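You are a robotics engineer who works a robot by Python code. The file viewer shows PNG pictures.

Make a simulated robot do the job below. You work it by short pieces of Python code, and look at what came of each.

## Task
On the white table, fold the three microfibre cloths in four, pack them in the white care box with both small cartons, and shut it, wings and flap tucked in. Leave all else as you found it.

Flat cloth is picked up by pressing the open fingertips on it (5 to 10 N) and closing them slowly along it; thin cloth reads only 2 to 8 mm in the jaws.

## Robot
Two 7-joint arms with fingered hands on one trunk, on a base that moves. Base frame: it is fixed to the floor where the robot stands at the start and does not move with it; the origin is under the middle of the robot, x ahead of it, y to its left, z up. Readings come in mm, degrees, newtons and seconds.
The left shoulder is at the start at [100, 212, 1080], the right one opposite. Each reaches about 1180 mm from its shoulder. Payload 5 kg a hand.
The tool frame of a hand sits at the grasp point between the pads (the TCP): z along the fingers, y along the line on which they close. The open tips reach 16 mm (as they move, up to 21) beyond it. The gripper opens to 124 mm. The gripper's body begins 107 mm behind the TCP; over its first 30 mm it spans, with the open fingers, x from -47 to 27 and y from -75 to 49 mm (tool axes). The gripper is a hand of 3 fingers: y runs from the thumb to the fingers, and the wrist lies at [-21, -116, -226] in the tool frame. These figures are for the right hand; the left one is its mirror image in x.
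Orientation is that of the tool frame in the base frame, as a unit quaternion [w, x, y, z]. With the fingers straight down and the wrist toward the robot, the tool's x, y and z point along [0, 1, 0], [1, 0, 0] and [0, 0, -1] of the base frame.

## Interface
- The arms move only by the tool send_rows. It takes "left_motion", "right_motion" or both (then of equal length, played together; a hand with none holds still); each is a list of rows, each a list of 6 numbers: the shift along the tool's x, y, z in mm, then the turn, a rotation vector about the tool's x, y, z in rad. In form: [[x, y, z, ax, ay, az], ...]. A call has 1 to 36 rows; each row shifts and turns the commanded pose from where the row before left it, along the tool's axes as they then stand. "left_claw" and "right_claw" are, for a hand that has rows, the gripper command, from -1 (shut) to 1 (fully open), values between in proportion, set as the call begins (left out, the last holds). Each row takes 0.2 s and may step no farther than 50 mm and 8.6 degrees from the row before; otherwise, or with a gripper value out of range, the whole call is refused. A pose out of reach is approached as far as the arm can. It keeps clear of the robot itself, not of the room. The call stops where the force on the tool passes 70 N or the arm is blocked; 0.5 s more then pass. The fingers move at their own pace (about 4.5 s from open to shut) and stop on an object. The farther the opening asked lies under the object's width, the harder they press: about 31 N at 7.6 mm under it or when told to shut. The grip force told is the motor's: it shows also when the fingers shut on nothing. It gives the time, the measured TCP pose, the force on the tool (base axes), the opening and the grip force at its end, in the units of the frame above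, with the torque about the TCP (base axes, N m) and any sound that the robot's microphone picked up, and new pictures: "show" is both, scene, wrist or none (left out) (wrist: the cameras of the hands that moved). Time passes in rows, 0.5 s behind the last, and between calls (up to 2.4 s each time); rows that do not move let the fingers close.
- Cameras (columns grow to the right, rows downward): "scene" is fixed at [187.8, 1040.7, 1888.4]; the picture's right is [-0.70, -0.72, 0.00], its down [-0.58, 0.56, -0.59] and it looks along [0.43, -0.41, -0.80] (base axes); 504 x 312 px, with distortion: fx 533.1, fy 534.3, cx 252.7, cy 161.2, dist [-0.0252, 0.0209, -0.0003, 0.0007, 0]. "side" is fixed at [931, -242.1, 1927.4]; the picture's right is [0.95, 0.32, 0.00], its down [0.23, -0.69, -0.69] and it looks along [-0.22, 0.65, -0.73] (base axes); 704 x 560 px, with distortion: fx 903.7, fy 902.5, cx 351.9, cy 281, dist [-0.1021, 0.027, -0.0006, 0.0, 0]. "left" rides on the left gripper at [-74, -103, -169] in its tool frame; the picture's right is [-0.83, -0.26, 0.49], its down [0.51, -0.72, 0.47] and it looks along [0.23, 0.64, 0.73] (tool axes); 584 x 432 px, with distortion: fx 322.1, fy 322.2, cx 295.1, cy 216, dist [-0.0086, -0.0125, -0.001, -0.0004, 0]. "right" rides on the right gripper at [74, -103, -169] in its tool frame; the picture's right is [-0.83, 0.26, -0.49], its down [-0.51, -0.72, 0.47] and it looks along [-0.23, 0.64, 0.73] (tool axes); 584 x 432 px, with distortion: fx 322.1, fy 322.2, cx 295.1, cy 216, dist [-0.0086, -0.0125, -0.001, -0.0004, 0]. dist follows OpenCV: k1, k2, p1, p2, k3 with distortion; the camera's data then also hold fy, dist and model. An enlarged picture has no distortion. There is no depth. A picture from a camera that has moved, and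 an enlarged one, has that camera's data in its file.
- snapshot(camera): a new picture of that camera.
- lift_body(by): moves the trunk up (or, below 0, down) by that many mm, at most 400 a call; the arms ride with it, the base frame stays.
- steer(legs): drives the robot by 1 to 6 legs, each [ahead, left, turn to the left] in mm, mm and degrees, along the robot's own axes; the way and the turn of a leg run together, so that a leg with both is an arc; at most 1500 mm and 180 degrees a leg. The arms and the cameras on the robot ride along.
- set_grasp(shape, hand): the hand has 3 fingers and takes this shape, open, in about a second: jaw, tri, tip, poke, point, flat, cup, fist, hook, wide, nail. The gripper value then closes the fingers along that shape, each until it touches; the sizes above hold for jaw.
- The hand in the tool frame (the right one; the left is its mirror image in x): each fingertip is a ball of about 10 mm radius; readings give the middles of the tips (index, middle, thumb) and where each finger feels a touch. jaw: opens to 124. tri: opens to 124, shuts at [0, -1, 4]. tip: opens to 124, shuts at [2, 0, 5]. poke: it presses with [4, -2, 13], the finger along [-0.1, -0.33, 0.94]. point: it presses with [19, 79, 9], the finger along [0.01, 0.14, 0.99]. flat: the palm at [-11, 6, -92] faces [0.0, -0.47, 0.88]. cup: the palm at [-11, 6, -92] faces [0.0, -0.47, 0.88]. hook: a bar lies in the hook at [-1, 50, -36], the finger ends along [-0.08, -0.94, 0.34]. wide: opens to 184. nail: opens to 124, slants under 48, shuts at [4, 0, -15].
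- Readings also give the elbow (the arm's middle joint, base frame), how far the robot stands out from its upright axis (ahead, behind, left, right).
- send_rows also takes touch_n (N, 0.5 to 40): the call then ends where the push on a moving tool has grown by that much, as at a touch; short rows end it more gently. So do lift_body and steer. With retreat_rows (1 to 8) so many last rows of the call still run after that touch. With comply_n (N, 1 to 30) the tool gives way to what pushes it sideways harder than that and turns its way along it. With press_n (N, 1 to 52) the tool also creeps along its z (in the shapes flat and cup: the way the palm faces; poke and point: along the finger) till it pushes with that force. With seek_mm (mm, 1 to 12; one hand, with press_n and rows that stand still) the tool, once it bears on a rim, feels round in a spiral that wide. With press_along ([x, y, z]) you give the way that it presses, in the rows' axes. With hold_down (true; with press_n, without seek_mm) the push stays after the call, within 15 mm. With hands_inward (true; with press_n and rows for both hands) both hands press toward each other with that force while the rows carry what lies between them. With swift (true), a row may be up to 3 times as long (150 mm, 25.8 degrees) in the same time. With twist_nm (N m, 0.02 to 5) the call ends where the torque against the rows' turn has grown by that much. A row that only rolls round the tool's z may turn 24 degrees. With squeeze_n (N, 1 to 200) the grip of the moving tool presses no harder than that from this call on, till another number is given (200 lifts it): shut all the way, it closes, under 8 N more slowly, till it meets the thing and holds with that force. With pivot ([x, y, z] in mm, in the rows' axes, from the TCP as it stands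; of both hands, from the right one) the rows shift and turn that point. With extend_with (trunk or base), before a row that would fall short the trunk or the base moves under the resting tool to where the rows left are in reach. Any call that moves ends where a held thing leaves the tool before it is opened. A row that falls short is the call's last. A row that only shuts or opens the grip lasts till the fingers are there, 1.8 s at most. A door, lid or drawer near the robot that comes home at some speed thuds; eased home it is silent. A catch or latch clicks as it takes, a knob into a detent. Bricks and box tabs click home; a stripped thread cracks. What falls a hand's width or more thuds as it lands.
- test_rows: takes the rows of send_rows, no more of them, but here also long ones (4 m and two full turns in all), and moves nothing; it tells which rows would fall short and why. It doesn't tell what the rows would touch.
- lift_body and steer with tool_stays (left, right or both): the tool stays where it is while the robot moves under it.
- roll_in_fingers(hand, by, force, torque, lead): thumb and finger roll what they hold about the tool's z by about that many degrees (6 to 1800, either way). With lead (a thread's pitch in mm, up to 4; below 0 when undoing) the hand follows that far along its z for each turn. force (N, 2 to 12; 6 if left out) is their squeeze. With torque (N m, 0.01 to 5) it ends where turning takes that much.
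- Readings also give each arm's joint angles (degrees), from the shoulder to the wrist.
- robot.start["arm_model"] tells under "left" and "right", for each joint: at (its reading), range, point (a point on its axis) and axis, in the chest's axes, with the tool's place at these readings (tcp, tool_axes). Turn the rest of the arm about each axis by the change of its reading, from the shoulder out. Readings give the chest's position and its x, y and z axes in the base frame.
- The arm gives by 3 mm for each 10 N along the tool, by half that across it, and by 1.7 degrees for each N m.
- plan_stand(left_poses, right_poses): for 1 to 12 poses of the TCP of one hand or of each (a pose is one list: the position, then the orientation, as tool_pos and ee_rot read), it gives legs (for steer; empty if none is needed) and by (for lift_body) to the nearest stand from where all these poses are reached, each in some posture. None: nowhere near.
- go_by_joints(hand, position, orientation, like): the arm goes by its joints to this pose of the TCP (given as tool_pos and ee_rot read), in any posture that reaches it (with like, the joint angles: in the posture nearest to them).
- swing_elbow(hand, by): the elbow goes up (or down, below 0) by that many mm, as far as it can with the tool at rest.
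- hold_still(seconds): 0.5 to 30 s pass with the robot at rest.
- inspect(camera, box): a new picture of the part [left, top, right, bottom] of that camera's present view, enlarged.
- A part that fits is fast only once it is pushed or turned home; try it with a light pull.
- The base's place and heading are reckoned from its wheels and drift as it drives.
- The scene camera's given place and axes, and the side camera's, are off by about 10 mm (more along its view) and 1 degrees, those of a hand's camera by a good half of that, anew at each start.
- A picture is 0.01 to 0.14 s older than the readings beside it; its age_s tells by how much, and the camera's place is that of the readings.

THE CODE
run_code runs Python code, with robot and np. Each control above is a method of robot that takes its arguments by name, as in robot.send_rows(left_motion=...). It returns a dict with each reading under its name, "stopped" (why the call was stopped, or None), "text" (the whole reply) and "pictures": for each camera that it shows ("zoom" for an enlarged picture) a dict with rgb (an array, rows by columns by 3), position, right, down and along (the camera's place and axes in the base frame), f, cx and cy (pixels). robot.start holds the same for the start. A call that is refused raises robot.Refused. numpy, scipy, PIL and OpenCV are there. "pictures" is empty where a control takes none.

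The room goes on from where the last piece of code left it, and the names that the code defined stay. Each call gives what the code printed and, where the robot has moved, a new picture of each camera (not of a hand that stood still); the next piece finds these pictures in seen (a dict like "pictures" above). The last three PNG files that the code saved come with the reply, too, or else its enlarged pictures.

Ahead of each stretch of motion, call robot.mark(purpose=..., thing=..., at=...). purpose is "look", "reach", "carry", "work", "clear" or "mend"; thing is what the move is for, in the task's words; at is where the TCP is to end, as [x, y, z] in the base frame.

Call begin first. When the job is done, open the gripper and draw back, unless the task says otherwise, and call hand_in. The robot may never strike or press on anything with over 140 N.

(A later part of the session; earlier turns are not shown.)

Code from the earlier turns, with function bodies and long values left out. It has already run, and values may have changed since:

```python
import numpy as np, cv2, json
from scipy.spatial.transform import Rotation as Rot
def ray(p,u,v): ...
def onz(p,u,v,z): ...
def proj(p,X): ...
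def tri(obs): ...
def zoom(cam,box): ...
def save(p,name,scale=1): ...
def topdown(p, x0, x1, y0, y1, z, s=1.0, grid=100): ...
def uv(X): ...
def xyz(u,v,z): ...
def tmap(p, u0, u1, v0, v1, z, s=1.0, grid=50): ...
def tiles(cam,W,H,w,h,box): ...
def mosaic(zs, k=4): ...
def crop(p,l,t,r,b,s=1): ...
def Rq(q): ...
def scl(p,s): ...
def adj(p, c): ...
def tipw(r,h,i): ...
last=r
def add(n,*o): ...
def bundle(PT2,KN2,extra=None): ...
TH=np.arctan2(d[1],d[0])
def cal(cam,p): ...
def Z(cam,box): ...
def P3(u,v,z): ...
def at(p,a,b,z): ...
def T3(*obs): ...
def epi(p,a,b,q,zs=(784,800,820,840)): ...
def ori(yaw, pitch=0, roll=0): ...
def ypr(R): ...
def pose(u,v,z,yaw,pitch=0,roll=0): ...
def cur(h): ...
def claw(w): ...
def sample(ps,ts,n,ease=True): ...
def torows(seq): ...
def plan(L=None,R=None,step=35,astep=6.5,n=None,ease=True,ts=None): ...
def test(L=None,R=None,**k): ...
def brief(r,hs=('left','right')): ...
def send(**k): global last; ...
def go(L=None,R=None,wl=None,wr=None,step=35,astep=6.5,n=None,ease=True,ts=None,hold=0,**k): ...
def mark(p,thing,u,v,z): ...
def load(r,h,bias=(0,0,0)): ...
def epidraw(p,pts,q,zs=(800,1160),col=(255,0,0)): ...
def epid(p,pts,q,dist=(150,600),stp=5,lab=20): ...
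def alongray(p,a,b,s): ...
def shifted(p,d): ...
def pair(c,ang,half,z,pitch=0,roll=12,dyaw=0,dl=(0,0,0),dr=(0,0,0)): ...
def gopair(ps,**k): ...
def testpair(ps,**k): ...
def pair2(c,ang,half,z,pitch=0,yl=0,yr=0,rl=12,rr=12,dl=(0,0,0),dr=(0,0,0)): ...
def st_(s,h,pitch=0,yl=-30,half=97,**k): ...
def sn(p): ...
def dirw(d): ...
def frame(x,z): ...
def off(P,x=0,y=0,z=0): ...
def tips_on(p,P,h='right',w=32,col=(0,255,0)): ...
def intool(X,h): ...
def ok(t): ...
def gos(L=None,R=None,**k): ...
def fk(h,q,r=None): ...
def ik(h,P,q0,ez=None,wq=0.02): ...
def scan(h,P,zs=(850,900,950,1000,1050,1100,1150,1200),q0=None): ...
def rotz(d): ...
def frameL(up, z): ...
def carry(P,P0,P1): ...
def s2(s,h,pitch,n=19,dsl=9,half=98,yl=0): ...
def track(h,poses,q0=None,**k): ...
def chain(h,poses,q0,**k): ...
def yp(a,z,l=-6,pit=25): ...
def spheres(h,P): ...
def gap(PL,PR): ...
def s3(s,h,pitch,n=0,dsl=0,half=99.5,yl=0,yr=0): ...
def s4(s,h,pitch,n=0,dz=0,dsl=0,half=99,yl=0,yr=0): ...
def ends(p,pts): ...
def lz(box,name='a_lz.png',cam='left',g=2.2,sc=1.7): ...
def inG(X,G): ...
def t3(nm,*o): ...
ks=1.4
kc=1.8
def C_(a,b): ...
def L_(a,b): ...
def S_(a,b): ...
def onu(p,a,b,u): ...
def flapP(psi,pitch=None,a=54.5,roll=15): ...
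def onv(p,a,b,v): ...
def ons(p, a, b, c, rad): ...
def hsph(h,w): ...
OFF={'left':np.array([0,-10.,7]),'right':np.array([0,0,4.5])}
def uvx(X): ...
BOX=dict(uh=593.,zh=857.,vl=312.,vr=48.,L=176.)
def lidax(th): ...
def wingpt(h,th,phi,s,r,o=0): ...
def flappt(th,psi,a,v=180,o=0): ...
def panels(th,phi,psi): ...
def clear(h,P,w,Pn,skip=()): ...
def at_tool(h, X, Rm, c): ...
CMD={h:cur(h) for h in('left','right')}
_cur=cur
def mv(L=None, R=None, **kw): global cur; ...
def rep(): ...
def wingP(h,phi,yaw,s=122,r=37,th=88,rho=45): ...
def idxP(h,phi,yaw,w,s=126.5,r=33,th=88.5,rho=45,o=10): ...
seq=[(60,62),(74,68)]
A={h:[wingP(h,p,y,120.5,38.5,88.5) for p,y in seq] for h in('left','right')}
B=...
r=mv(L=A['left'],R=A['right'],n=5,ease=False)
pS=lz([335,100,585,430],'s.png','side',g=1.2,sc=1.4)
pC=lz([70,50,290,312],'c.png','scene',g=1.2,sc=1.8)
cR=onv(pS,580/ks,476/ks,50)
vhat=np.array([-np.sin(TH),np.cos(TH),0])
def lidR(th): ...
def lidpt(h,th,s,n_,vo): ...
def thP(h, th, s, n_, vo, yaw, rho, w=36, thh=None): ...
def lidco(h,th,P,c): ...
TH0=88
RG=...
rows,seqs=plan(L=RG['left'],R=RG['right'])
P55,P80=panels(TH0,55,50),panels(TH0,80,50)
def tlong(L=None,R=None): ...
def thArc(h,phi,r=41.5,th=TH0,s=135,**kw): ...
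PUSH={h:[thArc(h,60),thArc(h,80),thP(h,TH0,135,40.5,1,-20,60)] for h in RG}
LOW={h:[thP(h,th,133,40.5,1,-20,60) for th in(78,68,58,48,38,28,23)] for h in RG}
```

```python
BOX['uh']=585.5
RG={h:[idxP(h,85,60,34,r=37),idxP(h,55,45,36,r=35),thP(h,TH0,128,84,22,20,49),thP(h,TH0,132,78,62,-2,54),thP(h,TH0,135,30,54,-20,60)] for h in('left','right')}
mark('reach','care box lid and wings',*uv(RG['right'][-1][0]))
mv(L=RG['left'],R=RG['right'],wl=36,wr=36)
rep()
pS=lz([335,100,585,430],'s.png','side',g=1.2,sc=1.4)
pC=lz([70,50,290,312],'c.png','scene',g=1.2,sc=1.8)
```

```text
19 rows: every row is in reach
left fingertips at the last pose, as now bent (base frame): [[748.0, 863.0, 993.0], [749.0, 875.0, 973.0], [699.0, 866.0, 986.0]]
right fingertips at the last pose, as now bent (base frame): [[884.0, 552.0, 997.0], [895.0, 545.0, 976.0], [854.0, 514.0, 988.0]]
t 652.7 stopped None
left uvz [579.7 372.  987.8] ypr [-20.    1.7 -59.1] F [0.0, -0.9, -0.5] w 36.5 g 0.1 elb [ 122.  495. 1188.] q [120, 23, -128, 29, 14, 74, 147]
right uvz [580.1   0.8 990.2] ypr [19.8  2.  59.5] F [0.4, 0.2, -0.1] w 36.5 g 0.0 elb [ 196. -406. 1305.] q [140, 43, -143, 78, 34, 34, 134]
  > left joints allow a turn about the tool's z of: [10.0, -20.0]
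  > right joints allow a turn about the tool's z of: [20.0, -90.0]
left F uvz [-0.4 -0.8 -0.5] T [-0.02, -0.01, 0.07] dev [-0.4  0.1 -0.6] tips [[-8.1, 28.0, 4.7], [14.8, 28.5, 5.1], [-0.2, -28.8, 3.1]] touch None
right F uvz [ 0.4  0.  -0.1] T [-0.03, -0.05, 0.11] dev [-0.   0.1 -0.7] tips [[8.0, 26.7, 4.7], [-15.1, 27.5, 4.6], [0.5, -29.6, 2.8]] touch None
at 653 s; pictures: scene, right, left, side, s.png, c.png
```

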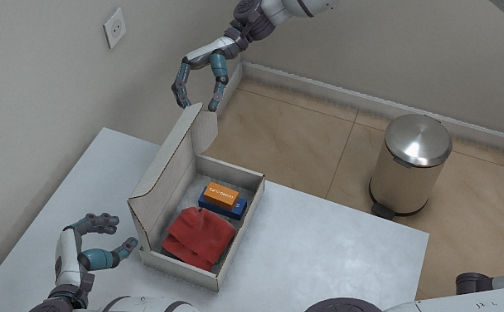

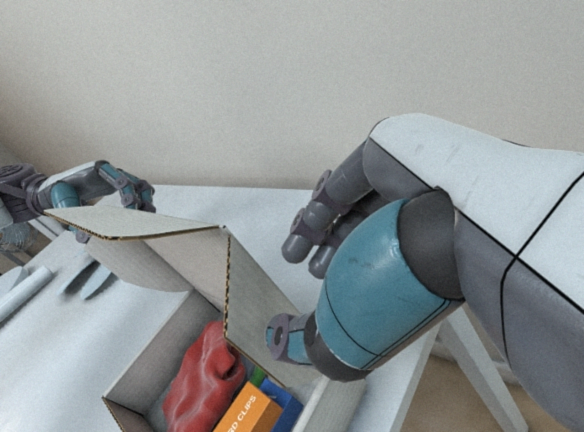

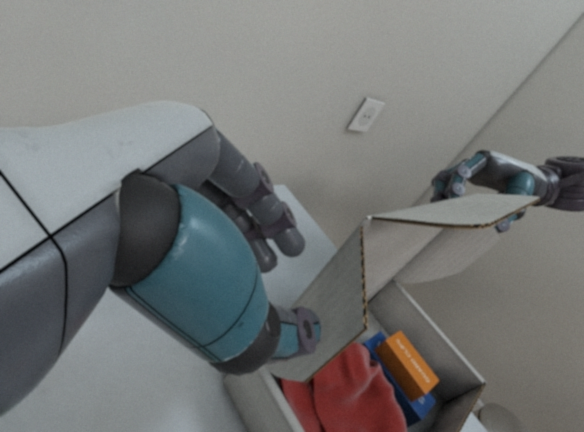

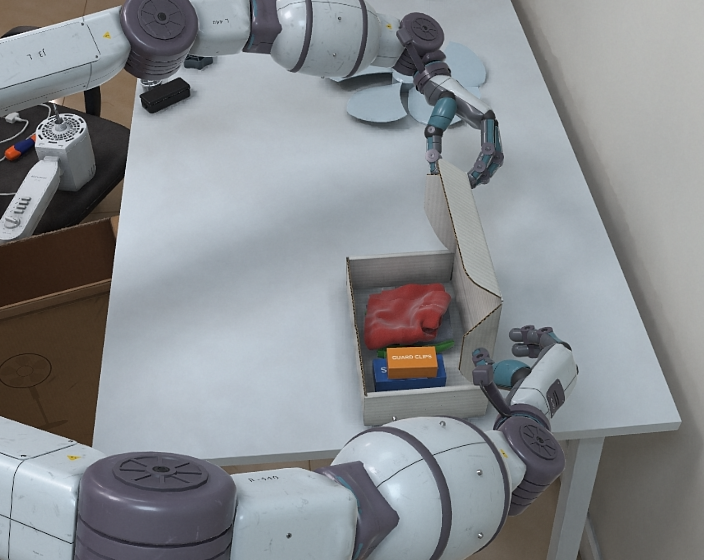

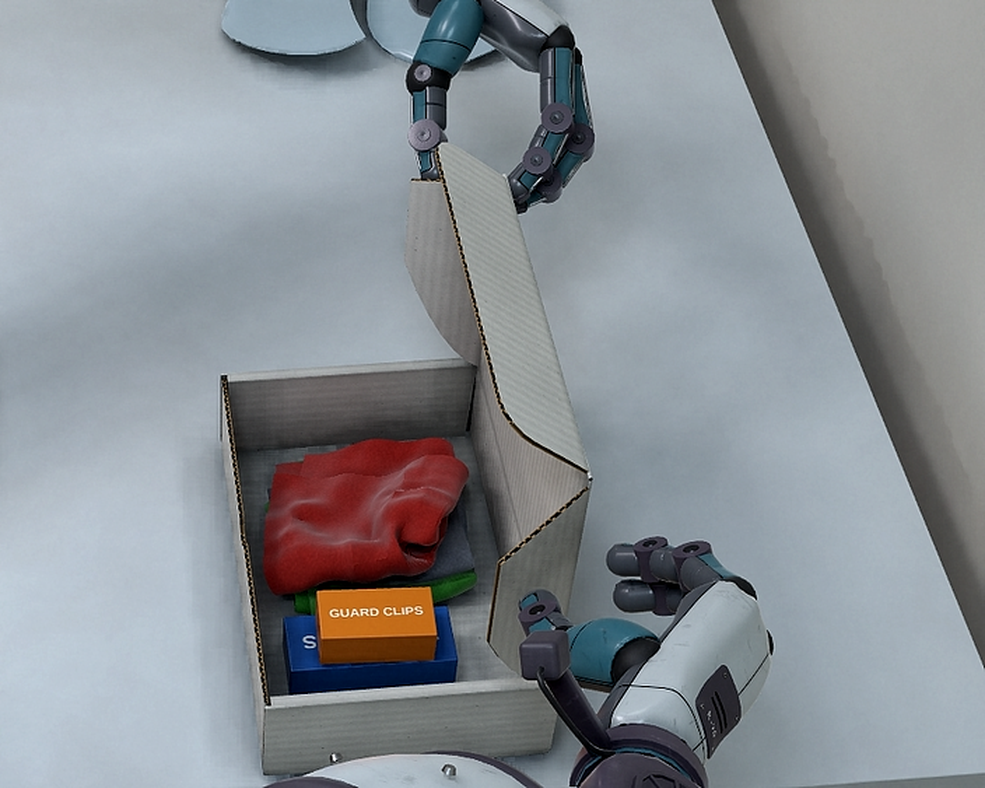

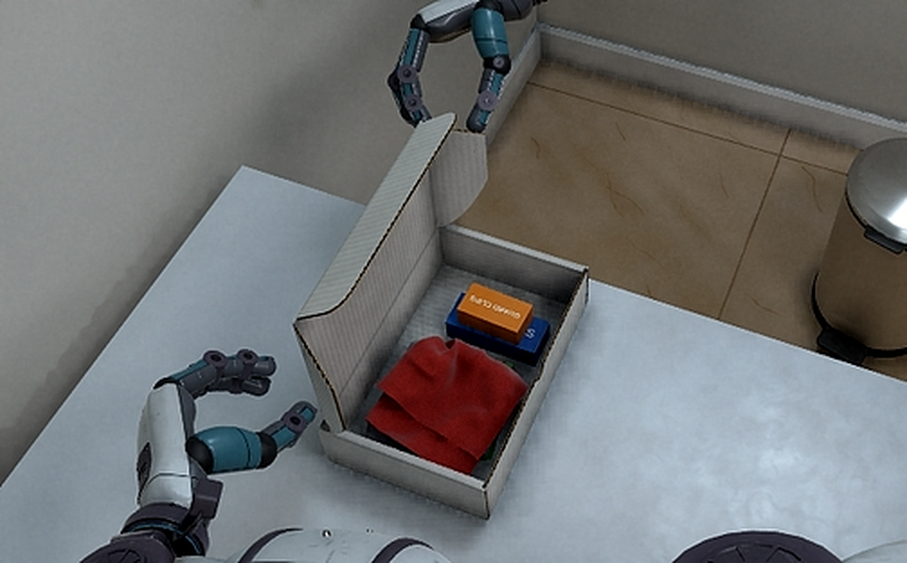

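```python
print('crease R',onv(pS,589/ks,476/ks,50),'L',T3(C_(294,321),S_(507,177)))
print('wing corners',T3(C_(484,136),S_(499,562)),T3(C_(327,381),S_(412,181)))
PR=_cur('right');PL=_cur('left')
X,e=T3(C_(477,120),S_(531,607));print('R thumb',X,e,(X-uvx(PR[0]+PR[1]@np.array(last['right_fingertips'][2]))).round(1))
X,e=T3(C_(420,118),S_(620,557));print('R idx',X,e,(X-uvx(PR[0]+PR[1]@np.array(last['right_fingertips'][0]))).round(1))
X,e=T3(C_(265,366),S_(521,184));print('L idx',X,e,(X-uvx(PL[0]+PL[1]@np.array(last['left_fingertips'][0]))).round(1))
t=uvx(PL[0]+PL[1]@np.array(last['left_fingertips'][2]));print('L thumb',at(pC,304/kc,413/kc,t[2]+5.5)-t)
print('rims',T3(C_(486,488),S_(223,377)),T3(C_(587,265),S_(266,702)))
```

```text
crease R [ 584.5   50.  1035.8] L (array([ 584.3,  309.4, 1033.8]), [0.4, 0.4])
wing corners (array([ 531.3,   19.2, 1003.4]), [0.2, 0.2]) (array([ 533.3,  341.5, 1009.3]), [3.9, 3.9])
R thumb [548.3  -5.9 994.5] [2.6, 2.6] [-3.1  0.8  6.3]
R idx [ 602.5   19.8 1001.2] [2.4, 2.4] [0.2 2.4 5.5]
L idx [602.7 343.1 997.8] [1.0, 1.0] [ -0.4 -11.6   4.7]
L thumb [ -3.4 -10.1   5.5]
rims (array([402.7, 319.6, 857. ]), [0.5, 0.5]) (array([405.5,  37.1, 862.2]), [0.4, 0.4])
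at 653 s; pictures: none, as the robot has not moved
```

```python
TH0=89
PUSH={h:[thArc(h,60,th=TH0),thArc(h,80,th=TH0),thP(h,TH0-1,135,40.5,0.5,-20,60),thP(h,80,133.5,40.5,0.5,-20,60),thP(h,72,133,40.5,0.5,-20,60)] for h in RG}
mark('work','care box lid and wings',*uv(PUSH['right'][-1][0]))
mv(L=PUSH['left'],R=PUSH['right'],step=11,astep=4)
rep()
pS=lz([335,100,585,430],'s.png','side',g=1.2,sc=1.4)
pC=lz([70,50,290,312],'c.png','scene',g=1.2,sc=1.8)
```

```text
12 rows: every row is in reach
left fingertips at the last pose, as now bent (base frame): [[729.0, 795.0, 987.0], [734.0, 809.0, 969.0], [676.0, 798.0, 965.0]]
right fingertips at the last pose, as now bent (base frame): [[822.0, 584.0, 990.0], [835.0, 578.0, 972.0], [789.0, 543.0, 968.0]]
t 655.7 stopped None
left uvz [534.2 319.1 976.2] ypr [-21.   16.4 -53.6] F [-0.1, 0.8, 0.2] w 34.2 g 0.0 elb [  57.  581. 1215.] q [124, 36, -121, 61, 14, 51, 128]
right uvz [533.6  53.9 978.6] ypr [20.9 17.1 53.8] F [2.3, -1.3, 1.6] w 35.7 g 0.0 elb [ 170. -462. 1221.] q [126, 53, -117, 92, 25, 15, 117]
  > left_touch: [[-10.2, 19.8, 7.7], -, [-3.2, -24.2, 11.1]]
  > right_touch: [[10.1, 20.9, 7.1], -, [4.6, -24.2, 11.3]]
  > left joints allow a turn about the tool's z of: [40.0, -40.0]
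  > right joints allow a turn about the tool's z of: [30.0, -340.0]
left F uvz [0.2 0.8 0.2] T [-0.03, -0.04, 0.06] dev [0.9 0.7 0. ] tips [[-8.1, 28.0, 4.7], [14.8, 28.5, 5.1], [-1.0, -29.5, 3.5]] touch [[-10.2, 19.8, 7.7], None, [-3.2, -24.2, 11.1]]
right F uvz [ 1.6 -2.1  1.6] T [-0.11, 0.0, 0.19] dev [ 0.3 -0.2 -0.1] tips [[9.1, 27.8, 5.1], [-15.1, 27.5, 4.6], [1.0, -28.8, 3.3]] touch [[10.1, 20.9, 7.1], None, [4.6, -24.2, 11.3]]
at 656 s; pictures: scene, right, left, side, s.png, c.png
```

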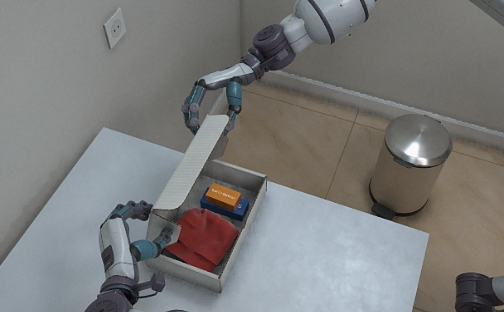

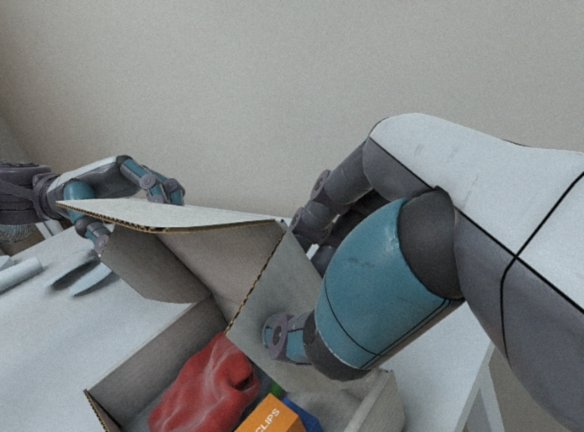

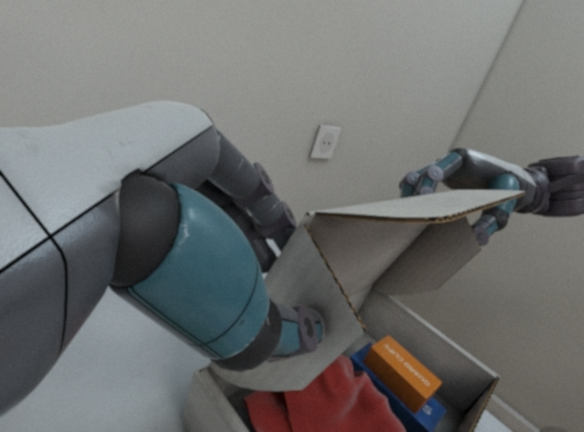

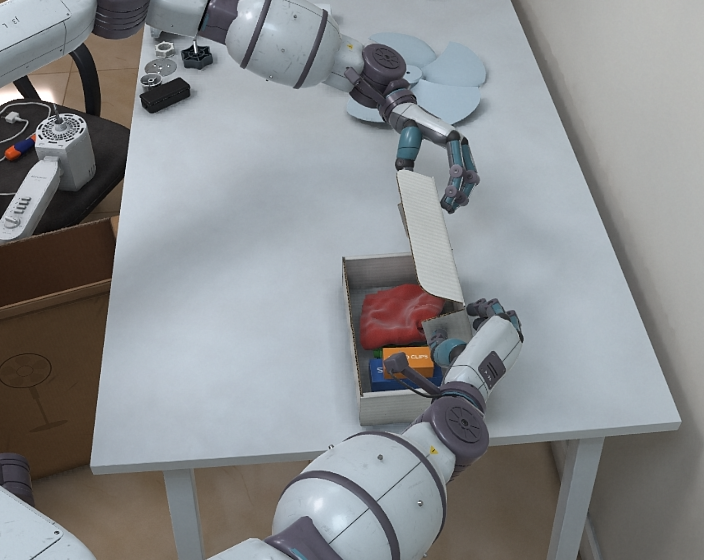

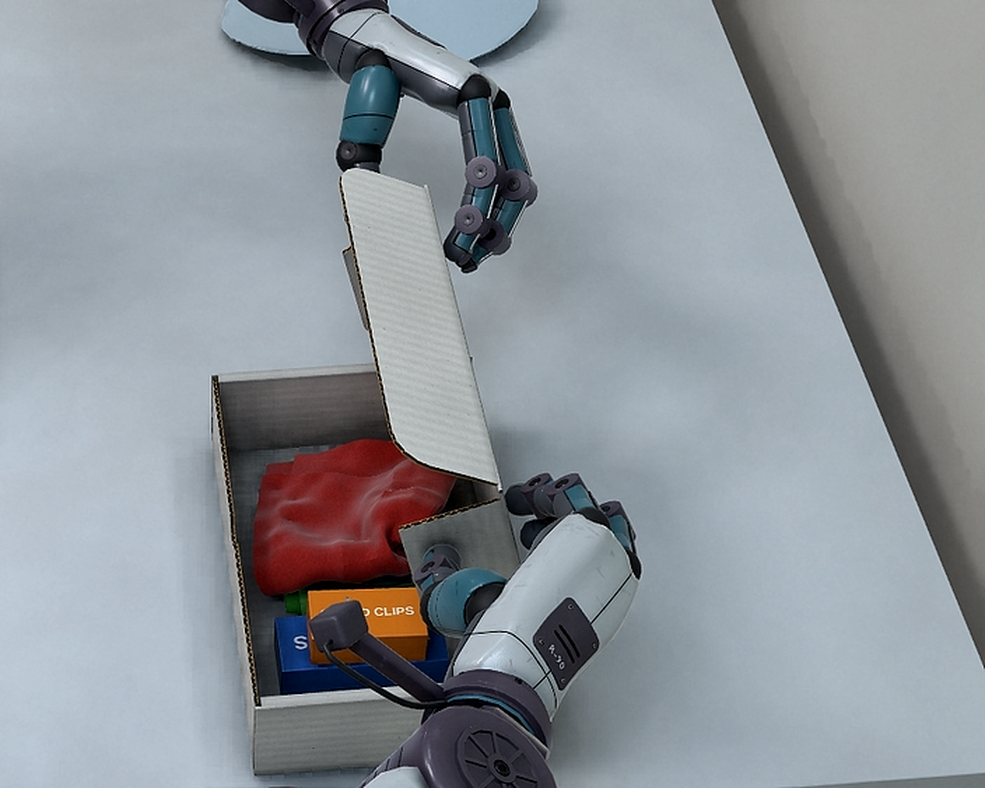

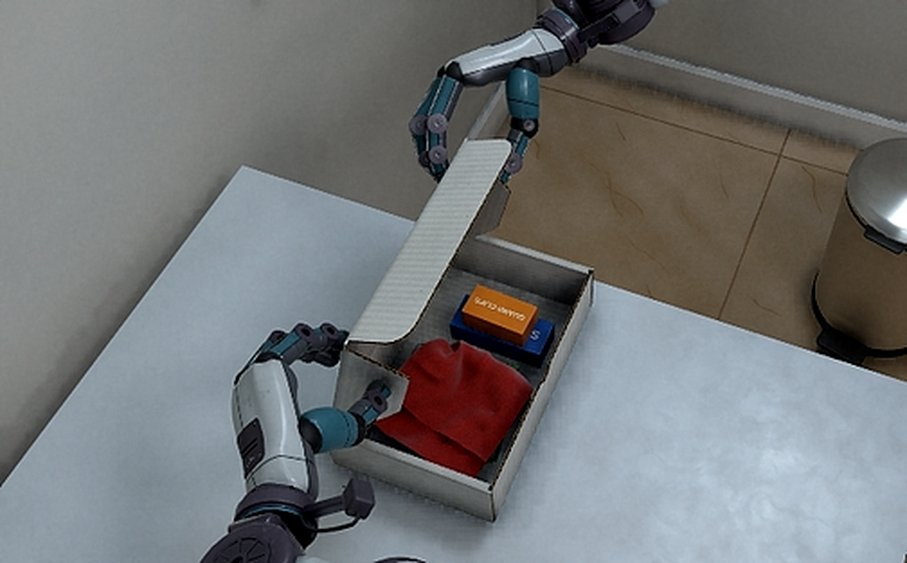

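```python
print('rims',T3(C_(492,490),S_(215,377)),T3(C_(592,269),S_(257,704)))
print('crease',T3(C_(465,139),S_(499,488)),T3(C_(347,341),S_(427,187)))
print('wing corners R',T3(C_(511,191),S_(400,528)),'L',T3(C_(409,378),S_(345,250)))
pR=lz([230,300,430,432],'r.png','right',g=1.4,sc=1.7)
pL=lz([170,290,370,432],'l.png','left',g=1.7,sc=1.7)
```

```text
rims (array([396.7, 319.6, 857.4]), [0.8, 0.8]) (array([399.6,  38.1, 859.3]), [0.1, 0.1])
crease (array([ 535.4,   51.4, 1029.3]), [0.8, 0.8]) (array([ 532.6,  308.4, 1030. ]), [0.6, 0.6])
wing corners R (array([482.7,  63.5, 985.5]), [0.7, 0.7]) L (array([480.6, 300.7, 986.9]), [0.6, 0.6])
at 656 s; pictures: r.png, l.png
```

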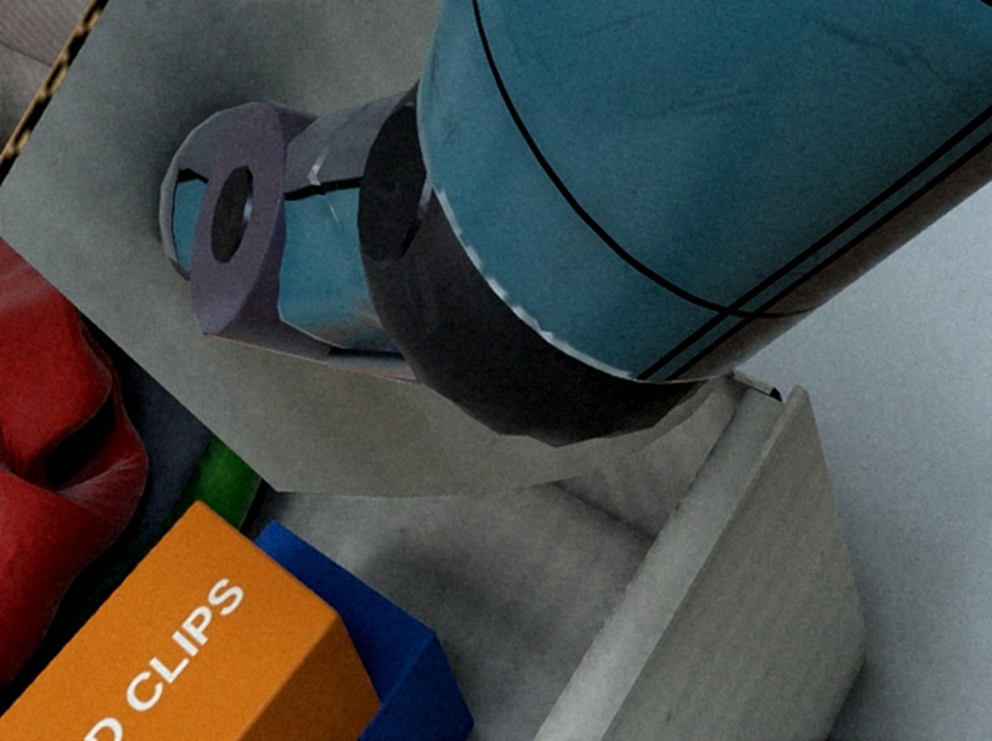

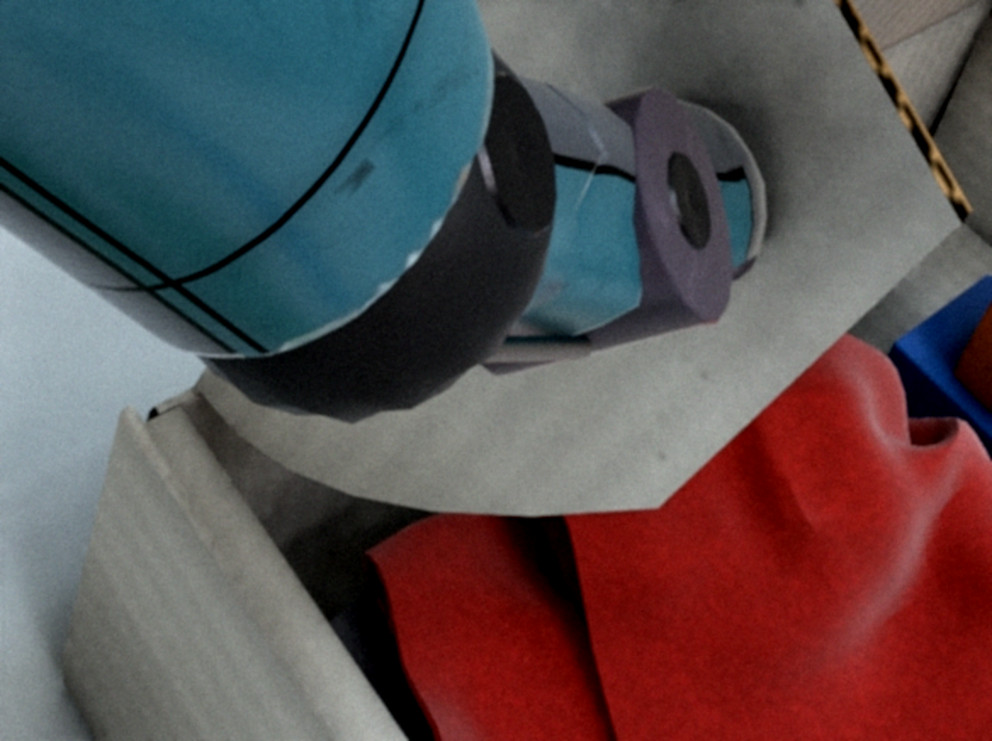

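```python
BOX['uh']=579.5
for h in RG: print(h,lidco(h,75.2,CMD[h],[0,-29,4]))
LOW={h:[thP(h,th,s,40.5,vo,-20,60) for th,s,vo in((66,128.5,.5),(57,127.5,.5),(48,127.5,1.5),(40,127.5,3),(33,127.5,5))] for h in RG}
mark('work','care box lid and wings',*uv(LOW['right'][-1][0]))
mv(L=LOW['left'],R=LOW['right'],step=12,astep=4.5)
rep()
pS=lz([300,200,530,450],'s.png','side',g=1.2,sc=1.4)
pC=lz([100,80,300,312],'c.png','scene',g=1.2,sc=1.8)
```

```text
left [129.   42.1   0.5]
right [129.   42.1   0.5]
12 rows: every row is in reach
left fingertips at the last pose, as now bent (base frame): [[654.0, 767.0, 933.0], [667.0, 784.0, 926.0], [623.0, 779.0, 887.0]]
right fingertips at the last pose, as now bent (base frame): [[750.0, 549.0, 937.0], [772.0, 546.0, 928.0], [739.0, 518.0, 889.0]]
t 658.6 stopped None
left uvz [466.1 323.8 912.3] ypr [-33.9  51.9 -32.1] F [-1.1, 0.1, -0.4] w 31.3 g 0.7 elb [ -33.  643. 1102.] q [103, 49, -98, 75, 21, 48, 75]
right uvz [466.1  49.9 915.1] ypr [33.8 52.1 32.2] F [0.9, -1.3, 2.1] w 35.7 g 7.2 elb [  62. -501.  991.] q [69, 56, -57, 102, 18, 12, 64]
  > left_touch: [[-10.3, 18.0, 6.9], -, [-5.4, -30.3, 16.9]]
  > right_touch: [[9.9, 19.9, 7.1], -, [5.4, -29.0, 14.4]]
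  > left joints allow a turn about the tool's z of: [360.0, -240.0]
  > right joints allow a turn about the tool's z of: [180.0, -280.0]
left F uvz [-1.   0.5 -0.4] T [-0.02, -0.02, 0.17] dev [0.8 1.  0.4] tips [[-7.4, 26.5, 4.7], [15.2, 25.7, 4.9], [0.6, -26.3, 3.4]] touch [[-10.3, 18.0, 6.9], None, [-5.4, -30.3, 16.9]]
right F uvz [ 0.3 -1.6  2.1] T [-0.06, -0.04, 0.15] dev [0.8 0.2 0.7] tips [[9.1, 27.8, 5.1], [-15.1, 27.5, 4.6], [0.1, -28.8, 2.9]] touch [[9.9, 19.9, 7.1], None, [5.4, -29.0, 14.4]]
at 659 s; pictures: scene, right, left, side, s.png, c.png
```

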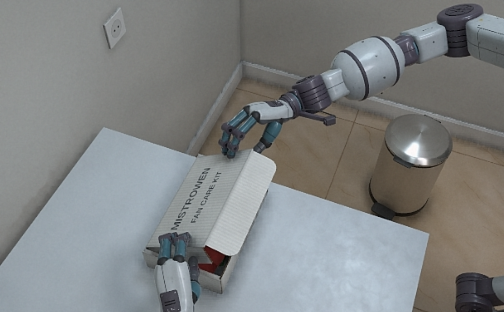

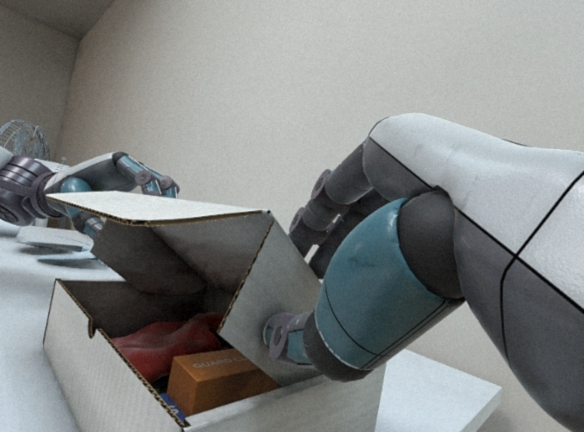

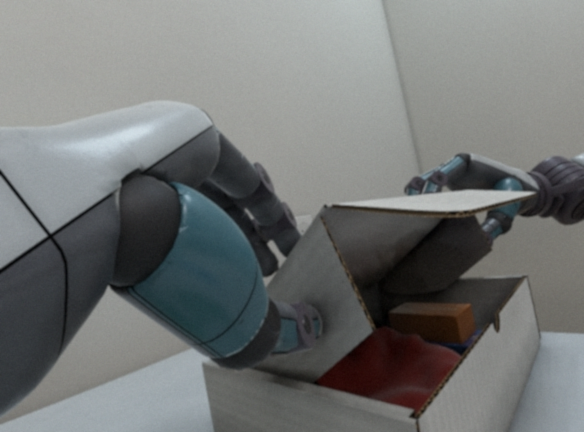

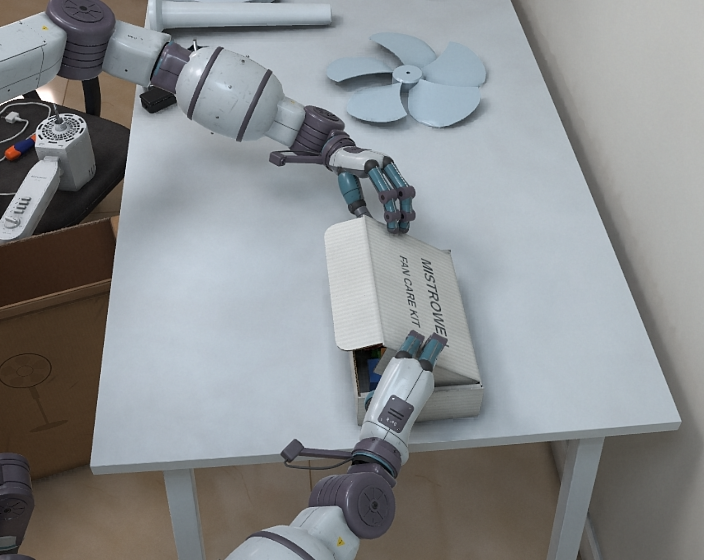

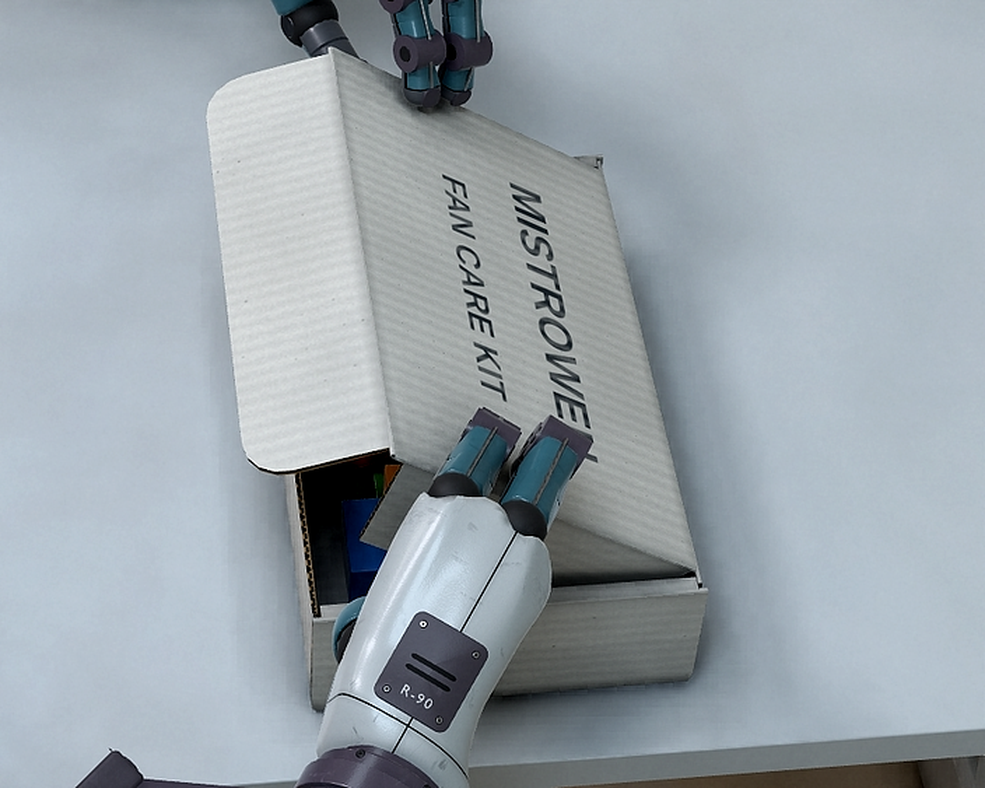

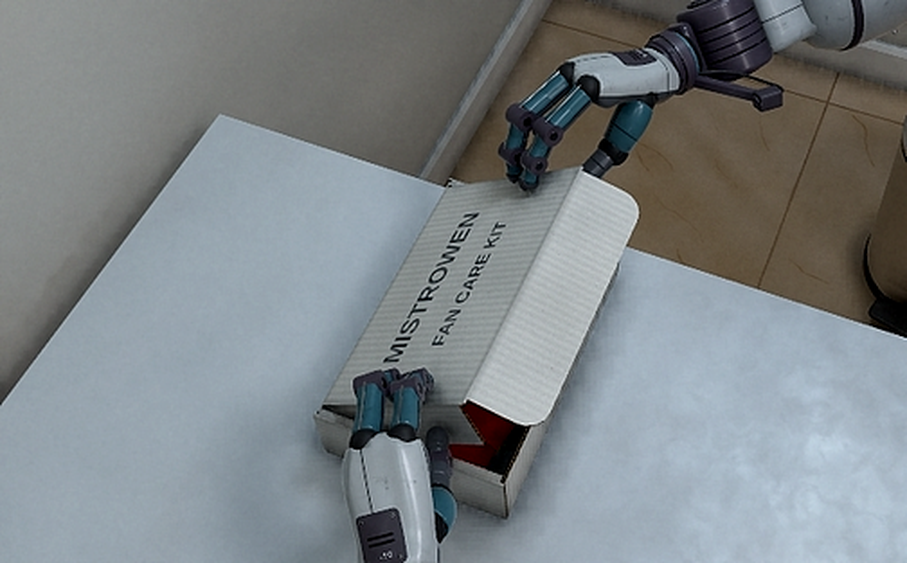

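```python
cr=T3(C_(581,168),S_(392,455));cl=T3(C_(465,403),S_(331,51));print('crease',cr,cl)
print('rear corners',T3(C_(451,180),S_(703,584)),T3(C_(316,414),S_(601,157)))
print('front rim',at(pS,316/ks,617/ks,857.5),at(pC,503/kc,484/kc,857.5))
print('rear outer',at(pS,708/ks,589/ks,857),at(pS,603/ks,160/ks,857),'hinge',at(pS,694/ks,570/ks,858),at(pS,604/ks,178/ks,858))
c=(cr[0]+cl[0])/2
print('flap edge',ons(pS,224/ks,270/ks,c[[0,2]],70),ons(pC,590/kc,318/kc,c[[0,2]],70))
pR=lz([20,170,300,432],'r.png','right',g=1.4,sc=1.7)
```

```text
crease (array([430.5,  50.2, 957.4]), [0.6, 0.6]) (array([428.4, 309.9, 957.5]), [0.4, 0.4])
rear corners (array([576.3,  40.4, 858.8]), [0.5, 0.5]) (array([575.1, 322.7, 857.4]), [0.5, 0.5])
front rim [396.4  38.3 857.5] [393.9 322.  857.5]
rear outer [579.   38.7 857. ] [576.4 320.9 857. ] hinge [574.3  49.4 858. ] [574.5 306.6 858. ]
flap edge [array([363.5, 144.4, 981. ]), array([366.4, 194.1, 927.2])] [array([361. , 206. , 971.9]), array([373.3, 173.2, 915.7])]
at 659 s; pictures: r.png
```

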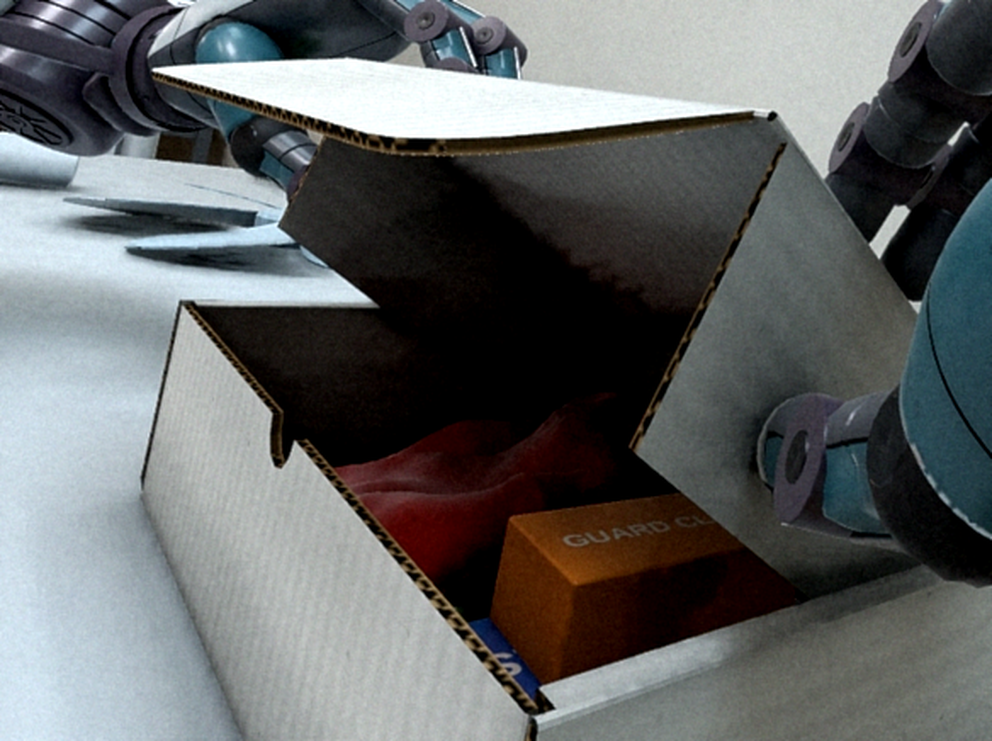

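```python
e=onv(pS,290/ks,473/ks,52);print('flap side',e,np.degrees(np.arctan2(e[2]-cr[0][2],cr[0][0]-e[0])))
BOX['uh']=575.;BOX['L']=176.5
def tuckP(th,psi,a=44,w=46,ot=11.,of=11.,push=0,roll=0):
    T=flappt(th,psi,a,180,ot);d,n=lidax(th);H=np.array([BOX['uh'],180,BOX['zh']])-of*n
    D=w+21;s0=(T-H)@d;hh=(T-H)@n;s=s0-np.sqrt(D*D-hh*hh);Fp=H+s*d
    pit=np.degrees(np.arctan2(Fp[2]-T[2],Fp[0]-T[0]))+1.3
    P=at_tool('right',T+[push,0,0],ori(0,pit,roll),[0,-w/2-11,3.5]);return P,s,pit
for th,psi in((33,46),(30,60),(28,75),(27,90),(27,107),(19,107)):
    P,s,pit=tuckP(th,psi);print(th,psi,uv(P[0]).round(0),round(s),round(pit),'tip',flappt(th,psi,70).round(0),clear('right',P,46,panels(th,92,psi)))
T0P=tuckP(34,47,42,ot=13,of=12)[0]
wayR=[thP('right',33,127.5,36,36,-20,60),(xyz(445,25,965),ori(18,32,26)),(xyz(410,110,998),ori(4,6,6)),(T0P[0]+[0,0,22],T0P[1]),T0P]
rows,seqs=plan(R=wayR);Pn=panels(34.5,92,50)
for P in seqs['right']: print(uv(P[0]).round(0),ypr(P[1]),clear('right',P,42,Pn),round(gap(CMD['left'],P)))
def backP(u,z,w=90,tilt=15):
    Rm=Rot.from_rotvec(-vhat*np.radians(tilt)).as_matrix()@ori(-90-4,0,0)
    return at_tool('left',[u,180,z],Rm,[-4,0,4.5])
Bk=backP(591,845);print('back',uv(Bk[0]),clear('left',Bk,90,Pn),[ (n,(uvx(Bk[0]+Bk[1]@c)+OFF['left']).round(1)) for n,c,r in hsph('left',90) if 'tip' in n or n=='wrist'])
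wayL=[thP('left',33,127.5,28,40,-20,60),(xyz(520,330,960),ori(-55,20,-22)),(xyz(592,215,915),Bk[1]),(Bk[0]+[0,0,25]+ (xyz(6,0,0)-xyz(0,0,0)),Bk[1]),Bk]
rows,seqs=plan(L=wayL)
for P in seqs['left']: print(uv(P[0]).round(0),ypr(P[1]),clear('left',P,90,Pn),round(gap(P,T0P)))
tlong(R=wayR+[tuckP(th,psi)[0] for th,psi in((30,60),(28,75),(27,90),(27,107),(19,107))]);tlong(L=wayL)
```

```text
p'), 'wing': (104, 'midtip'), 'walls': (65, 'thtip'), 'table': (138, 'thtip')}
28 75 [412. 179. 928.] 155 22 tip [371. 180. 889.] {'lid': (0, 'midtip'), 'flap': (-1, 'thtip'), 'wing': (104, 'midtip'), 'walls': (47, 'thtip'), 'table': (121, 'thtip')}
27 90 [417. 179. 920.] 149 29 tip [386. 180. 875.] {'lid': (0, 'midtip'), 'flap': (-1, 'thtip'), 'wing': (104, 'midtip'), 'walls': (34, 'thtip'), 'table': (108, 'thtip')}
27 107 [427. 179. 913.] 138 31 tip [406. 180. 868.] {'lid': (0, 'midtip'), 'flap': (-1, 'thtip'), 'wing': (104, 'midtip'), 'walls': (27, 'thtip'), 'table': (101, 'thtip')}
19 107 [421. 179. 892.] 138 39 tip [406. 180. 845.] {'lid': (0, 'midtip'), 'flap': (-1, 'thtip'), 'wing': (104, 'midtip'), 'walls': (2, 'thtip'), 'table': (76, 'thtip')}
[466.  50. 915.] [33.8 52.1 32.2] {'lid': (3, 'idxtip'), 'flap': (33, 'idxd'), 'wing': (-4, 'thtip'), 'walls': (22, 'thtip'), 'table': (88, 'wrist')} 237
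[466.  44. 915.] [33.8 52.1 32.2] {'lid': (3, 'idxtip'), 'flap': (33, 'idxd'), 'wing': (1, 'thtip'), 'walls': (23, 'thtip'), 'table': (88, 'wrist')} 243
[464.  28. 917.] [33.8 52.1 32.2] {'lid': (3, 'idxtip'), 'flap': (34, 'idxtip'), 'wing': (3, 'idxtip'), 'walls': (27, 'thtip'), 'table': (90, 'wrist')} 259
[463.  19. 919.] [32.9 51.  32.1] {'lid': (8, 'idxtip'), 'flap': (35, 'idxtip'), 'wing': (8, 'idxtip'), 'walls': (34, 'thtip'), 'table': (97, 'wrist')} 269
[461.  19. 927.] [29.6 46.9 31.2] {'lid': (12, 'idxtip'), 'flap': (35, 'idxtip'), 'wing': (12, 'idxtip'), 'walls': (42, 'thtip'), 'table': (110, 'thtip')} 268
[458.  20. 938.] [26.1 42.4 30. ] {'lid': (19, 'idxtip'), 'flap': (34, 'idxtip'), 'wing': (19, 'idxtip'), 'walls': (53, 'thtip'), 'table': (123, 'thtip')} 268
[453.  22. 951.] [22.6 37.9 28.4] {'lid': (26, 'idxtip'), 'flap': (33, 'thtip'), 'wing': (23, 'thtip'), 'walls': (66, 'thtip'), 'table': (138, 'thtip')} 267
[447.  24. 962.] [19.2 33.5 26.7] {'lid': (22, 'thtip'), 'flap': (24, 'thtip'), 'wing': (20, 'thtip'), 'walls': (78, 'thtip'), 'table': (150, 'thtip')} 267
[441.  28. 970.] [16.8 29.  24. ] {'lid': (19, 'thtip'), 'flap': (19, 'thtip'), 'wing': (21, 'thtip'), 'walls': (87, 'thtip'), 'table': (160, 'thtip')} 264
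[434.  37. 978.] [14.9 24.4 20.8] {'lid': (19, 'thtip'), 'flap': (13, 'thtip'), 'wing': (22, 'thtip'), 'walls': (96, 'thtip'), 'table': (170, 'thtip')} 258
[427.  50. 985.] [12.7 19.9 17.5] {'lid': (25, 'thtip'), 'flap': (14, 'thtip'), 'wing': (29, 'thtip'), 'walls': (105, 'thtip'), 'table': (179, 'thtip')} 247
[420.  66. 991.] [10.3 15.5 14.2] {'lid': (33, 'midtip'), 'flap': (23, 'thtip'), 'wing': (34, 'midtip'), 'walls': (113, 'thtip'), 'table': (188, 'thtip')} 231
[415.  84. 996.] [ 7.7 11.2 10.7] {'lid': (32, 'midtip'), 'flap': (31, 'thtip'), 'wing': (40, 'midtip'), 'walls': (120, 'thtip'), 'table': (195, 'thtip')} 213
[411. 104. 998.] [4.9 7.2 7.1] {'lid': (32, 'midtip'), 'flap': (31, 'midtip'), 'wing': (51, 'midtip'), 'walls': (125, 'thtip'), 'table': (199, 'thtip')} 193
[412. 135. 996.] [2.7 3.1 4. ] {'lid': (28, 'midtip'), 'flap': (28, 'midtip'), 'wing': (72, 'midtip'), 'walls': (125, 'thtip'), 'table': (199, 'thtip')} 161
[418. 171. 987.] [ 1.  -0.4  1.5] {'lid': (22, 'midtip'), 'flap': (22, 'midtip'), 'wing': (101, 'midtip'), 'walls': (118, 'thtip'), 'table': (190, 'midtip')} 122
[420. 179. 977.] [ 0.  -2.4  0. ] {'lid': (14, 'midtip'), 'flap': (15, 'midtip'), 'wing': (106, 'midtip'), 'walls': (109, 'thtip'), 'table': (180, 'midtip')} 109
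[420. 179. 963.] [ 0.  -2.4  0. ] {'lid': (2, 'idxtip'), 'flap': (6, 'thtip'), 'wing': (104, 'midtip'), 'walls': (95, 'thtip'), 'table': (166, 'midtip')} 104
[420. 179. 958.] [ 0.  -2.4  0. ] {'lid': (-2, 'idxtip'), 'flap': (1, 'thtip'), 'wing': (104, 'midtip'), 'walls': (90, 'thtip'), 'table': (161, 'midtip')} 102
back [594.7 191.7 844.9] {'lid': (-9, 'idxd'), 'flap': (42, 'cam'), 'wing': (42, 'cam'), 'walls': (-9, 'idxd'), 'table': (48, 'idxtip')} [('idxtip', array([582.6, 125.5, 842.2])), ('midtip', array([606.7, 123.7, 848.7])), ('thtip', array([598.5, 235.6, 847.5])), ('wrist', array([ 563.2,  294. , 1076.2]))]
[466. 324. 912.] [-33.9  51.9 -32.1] {'lid': (25, 'idxtip'), 'flap': (46, 'idxtip'), 'wing': (7, 'thtip'), 'walls': (4, 'thtip'), 'table': (78, 'thtip')} 103
[466. 328. 913.] [-33.9  51.9 -32.1] {'lid': (26, 'idxtip'), 'flap': (46, 'idxtip'), 'wing': (11, 'thtip'), 'walls': (6, 'thtip'), 'table': (79, 'thtip')} 106
[467. 342. 917.] [-33.9  51.9 -32.1] {'lid': (29, 'idxtip'), 'flap': (47, 'idxtip'), 'wing': (24, 'thtip'), 'walls': (17, 'thtip'), 'table': (82, 'thtip')} 118
[468. 357. 922.] [-33.8  52.  -32.2] {'lid': (34, 'idxtip'), 'flap': (50, 'idxtip'), 'wing': (34, 'idxtip'), 'walls': (33, 'thtip'), 'table': (87, 'thtip')} 132
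[469. 357. 928.] [-37.1  48.7 -29.9] {'lid': (38, 'idxtip'), 'flap': (52, 'idxtip'), 'wing': (38, 'idxtip'), 'walls': (40, 'thtip'), 'table': (95, 'thtip')} 129
[474. 355. 936.] [-41.4  43.6 -27.3] {'lid': (45, 'idxtip'), 'flap': (59, 'idxtip'), 'wing': (44, 'thtip'), 'walls': (49, 'thtip'), 'table': (106, 'thtip')} 124
[483. 350. 945.] [-45.3  38.  -25.2] {'lid': (47, 'thtip'), 'flap': (64, 'thtip'), 'wing': (43, 'thtip'), 'walls': (59, 'thtip'), 'table': (119, 'thtip')} 118
[495. 344. 952.] [-48.8  32.2 -23.7] {'lid': (41, 'thtip'), 'flap': (61, 'thtip'), 'wing': (41, 'thtip'), 'walls': (68, 'thtip'), 'table': (131, 'thtip')} 113
[507. 337. 958.] [-51.9  26.5 -22.7] {'lid': (38, 'thtip'), 'flap': (62, 'thtip'), 'wing': (39, 'thtip'), 'walls': (75, 'thtip'), 'table': (141, 'thtip')} 109
[519. 331. 960.] [-54.7  20.6 -22.1] {'lid': (39, 'thtip'), 'flap': (66, 'thtip'), 'wing': (40, 'thtip'), 'walls': (81, 'thtip'), 'table': (148, 'thtip')} 107
[529. 323. 959.] [-59.9  19.  -17.2] {'lid': (40, 'thtip'), 'flap': (75, 'thtip'), 'wing': (40, 'thtip'), 'walls': (80, 'thtip'), 'table': (149, 'thtip')} 103
[539. 313. 958.] [-65.3  17.5 -12.1] {'lid': (39, 'thtip'), 'flap': (84, 'thtip'), 'wing': (40, 'thtip'), 'walls': (77, 'thtip'), 'table': (149, 'thtip')} 97
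[548. 300. 954.] [-70.5  15.5  -7.1] {'lid': (38, 'thtip'), 'flap': (93, 'thtip'), 'wing': (39, 'thtip'), 'walls': (74, 'thtip'), 'table': (147, 'thtip')} 90
[557. 285. 950.] [-75.5  13.2  -2.4] {'lid': (39, 'thtip'), 'flap': (102, 'thd'), 'wing': (39, 'thtip'), 'walls': (70, 'thtip'), 'table': (145, 'thtip')} 82
[566. 269. 944.] [-80.1  10.4   2.1] {'lid': (43, 'thtip'), 'flap': (111, 'thd'), 'wing': (43, 'thtip'), 'walls': (67, 'thtip'), 'table': (142, 'thtip')} 76
[574. 252. 937.] [-84.6   7.3   6.3] {'lid': (46, 'thtip'), 'flap': (118, 'cam'), 'wing': (49, 'thtip'), 'walls': (63, 'thtip'), 'table': (137, 'thtip')} 72
[582. 236. 928.] [-88.7   3.9  10.2] {'lid': (49, 'thtip'), 'flap': (107, 'cam'), 'wing': (57, 'thtip'), 'walls': (58, 'thtip'), 'table': (132, 'thtip')} 67
[590. 220. 919.] [-92.6   0.2  13.8] {'lid': (40, 'idxtip'), 'flap': (98, 'cam'), 'wing': (67, 'thtip'), 'walls': (49, 'idxtip'), 'table': (123, 'idxtip')} 59
[597. 204. 902.] [-93.9  -1.   15. ] {'lid': (29, 'idxtip'), 'flap': (86, 'cam'), 'wing': (72, 'thtip'), 'walls': (32, 'idxtip'), 'table': (105, 'idxtip')} 59
[601. 193. 876.] [-93.9  -1.   15. ] {'lid': (10, 'idxtip'), 'flap': (67, 'cam'), 'wing': (60, 'idxd'), 'walls': (10, 'idxtip'), 'table': (79, 'idxtip')} 57
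[599. 191. 859.] [-93.9  -1.   15. ] {'lid': (0, 'idxtip'), 'flap': (54, 'cam'), 'wing': (53, 'idxd'), 'walls': (0, 'idxtip'), 'table': (62, 'idxtip')} 53
[596. 191. 848.] [-93.9  -1.   15. ] {'lid': (-5, 'idxd'), 'flap': (45, 'cam'), 'wing': (46, 'cam'), 'walls': (-5, 'idxd'), 'table': (52, 'idxtip')} 49
[595. 192. 845.] [-93.9  -1.   15. ] {'lid': (-9, 'idxd'), 'flap': (42, 'cam'), 'wing': (42, 'cam'), 'walls': (-9, 'idxd'), 'table': (48, 'idxtip')} 48
every row is in reach
right fingertips at the last pose, as now bent (base frame): [[676.0, 648.0, 906.0], [685.0, 626.0, 905.0], [638.0, 622.0, 871.0]]
every row is in reach
left fingertips at the last pose, as now bent (base frame): [[813.0, 685.0, 837.0], [834.0, 693.0, 843.0], [802.0, 736.0, 841.0]]
at 659 s; pictures: scene, side
```

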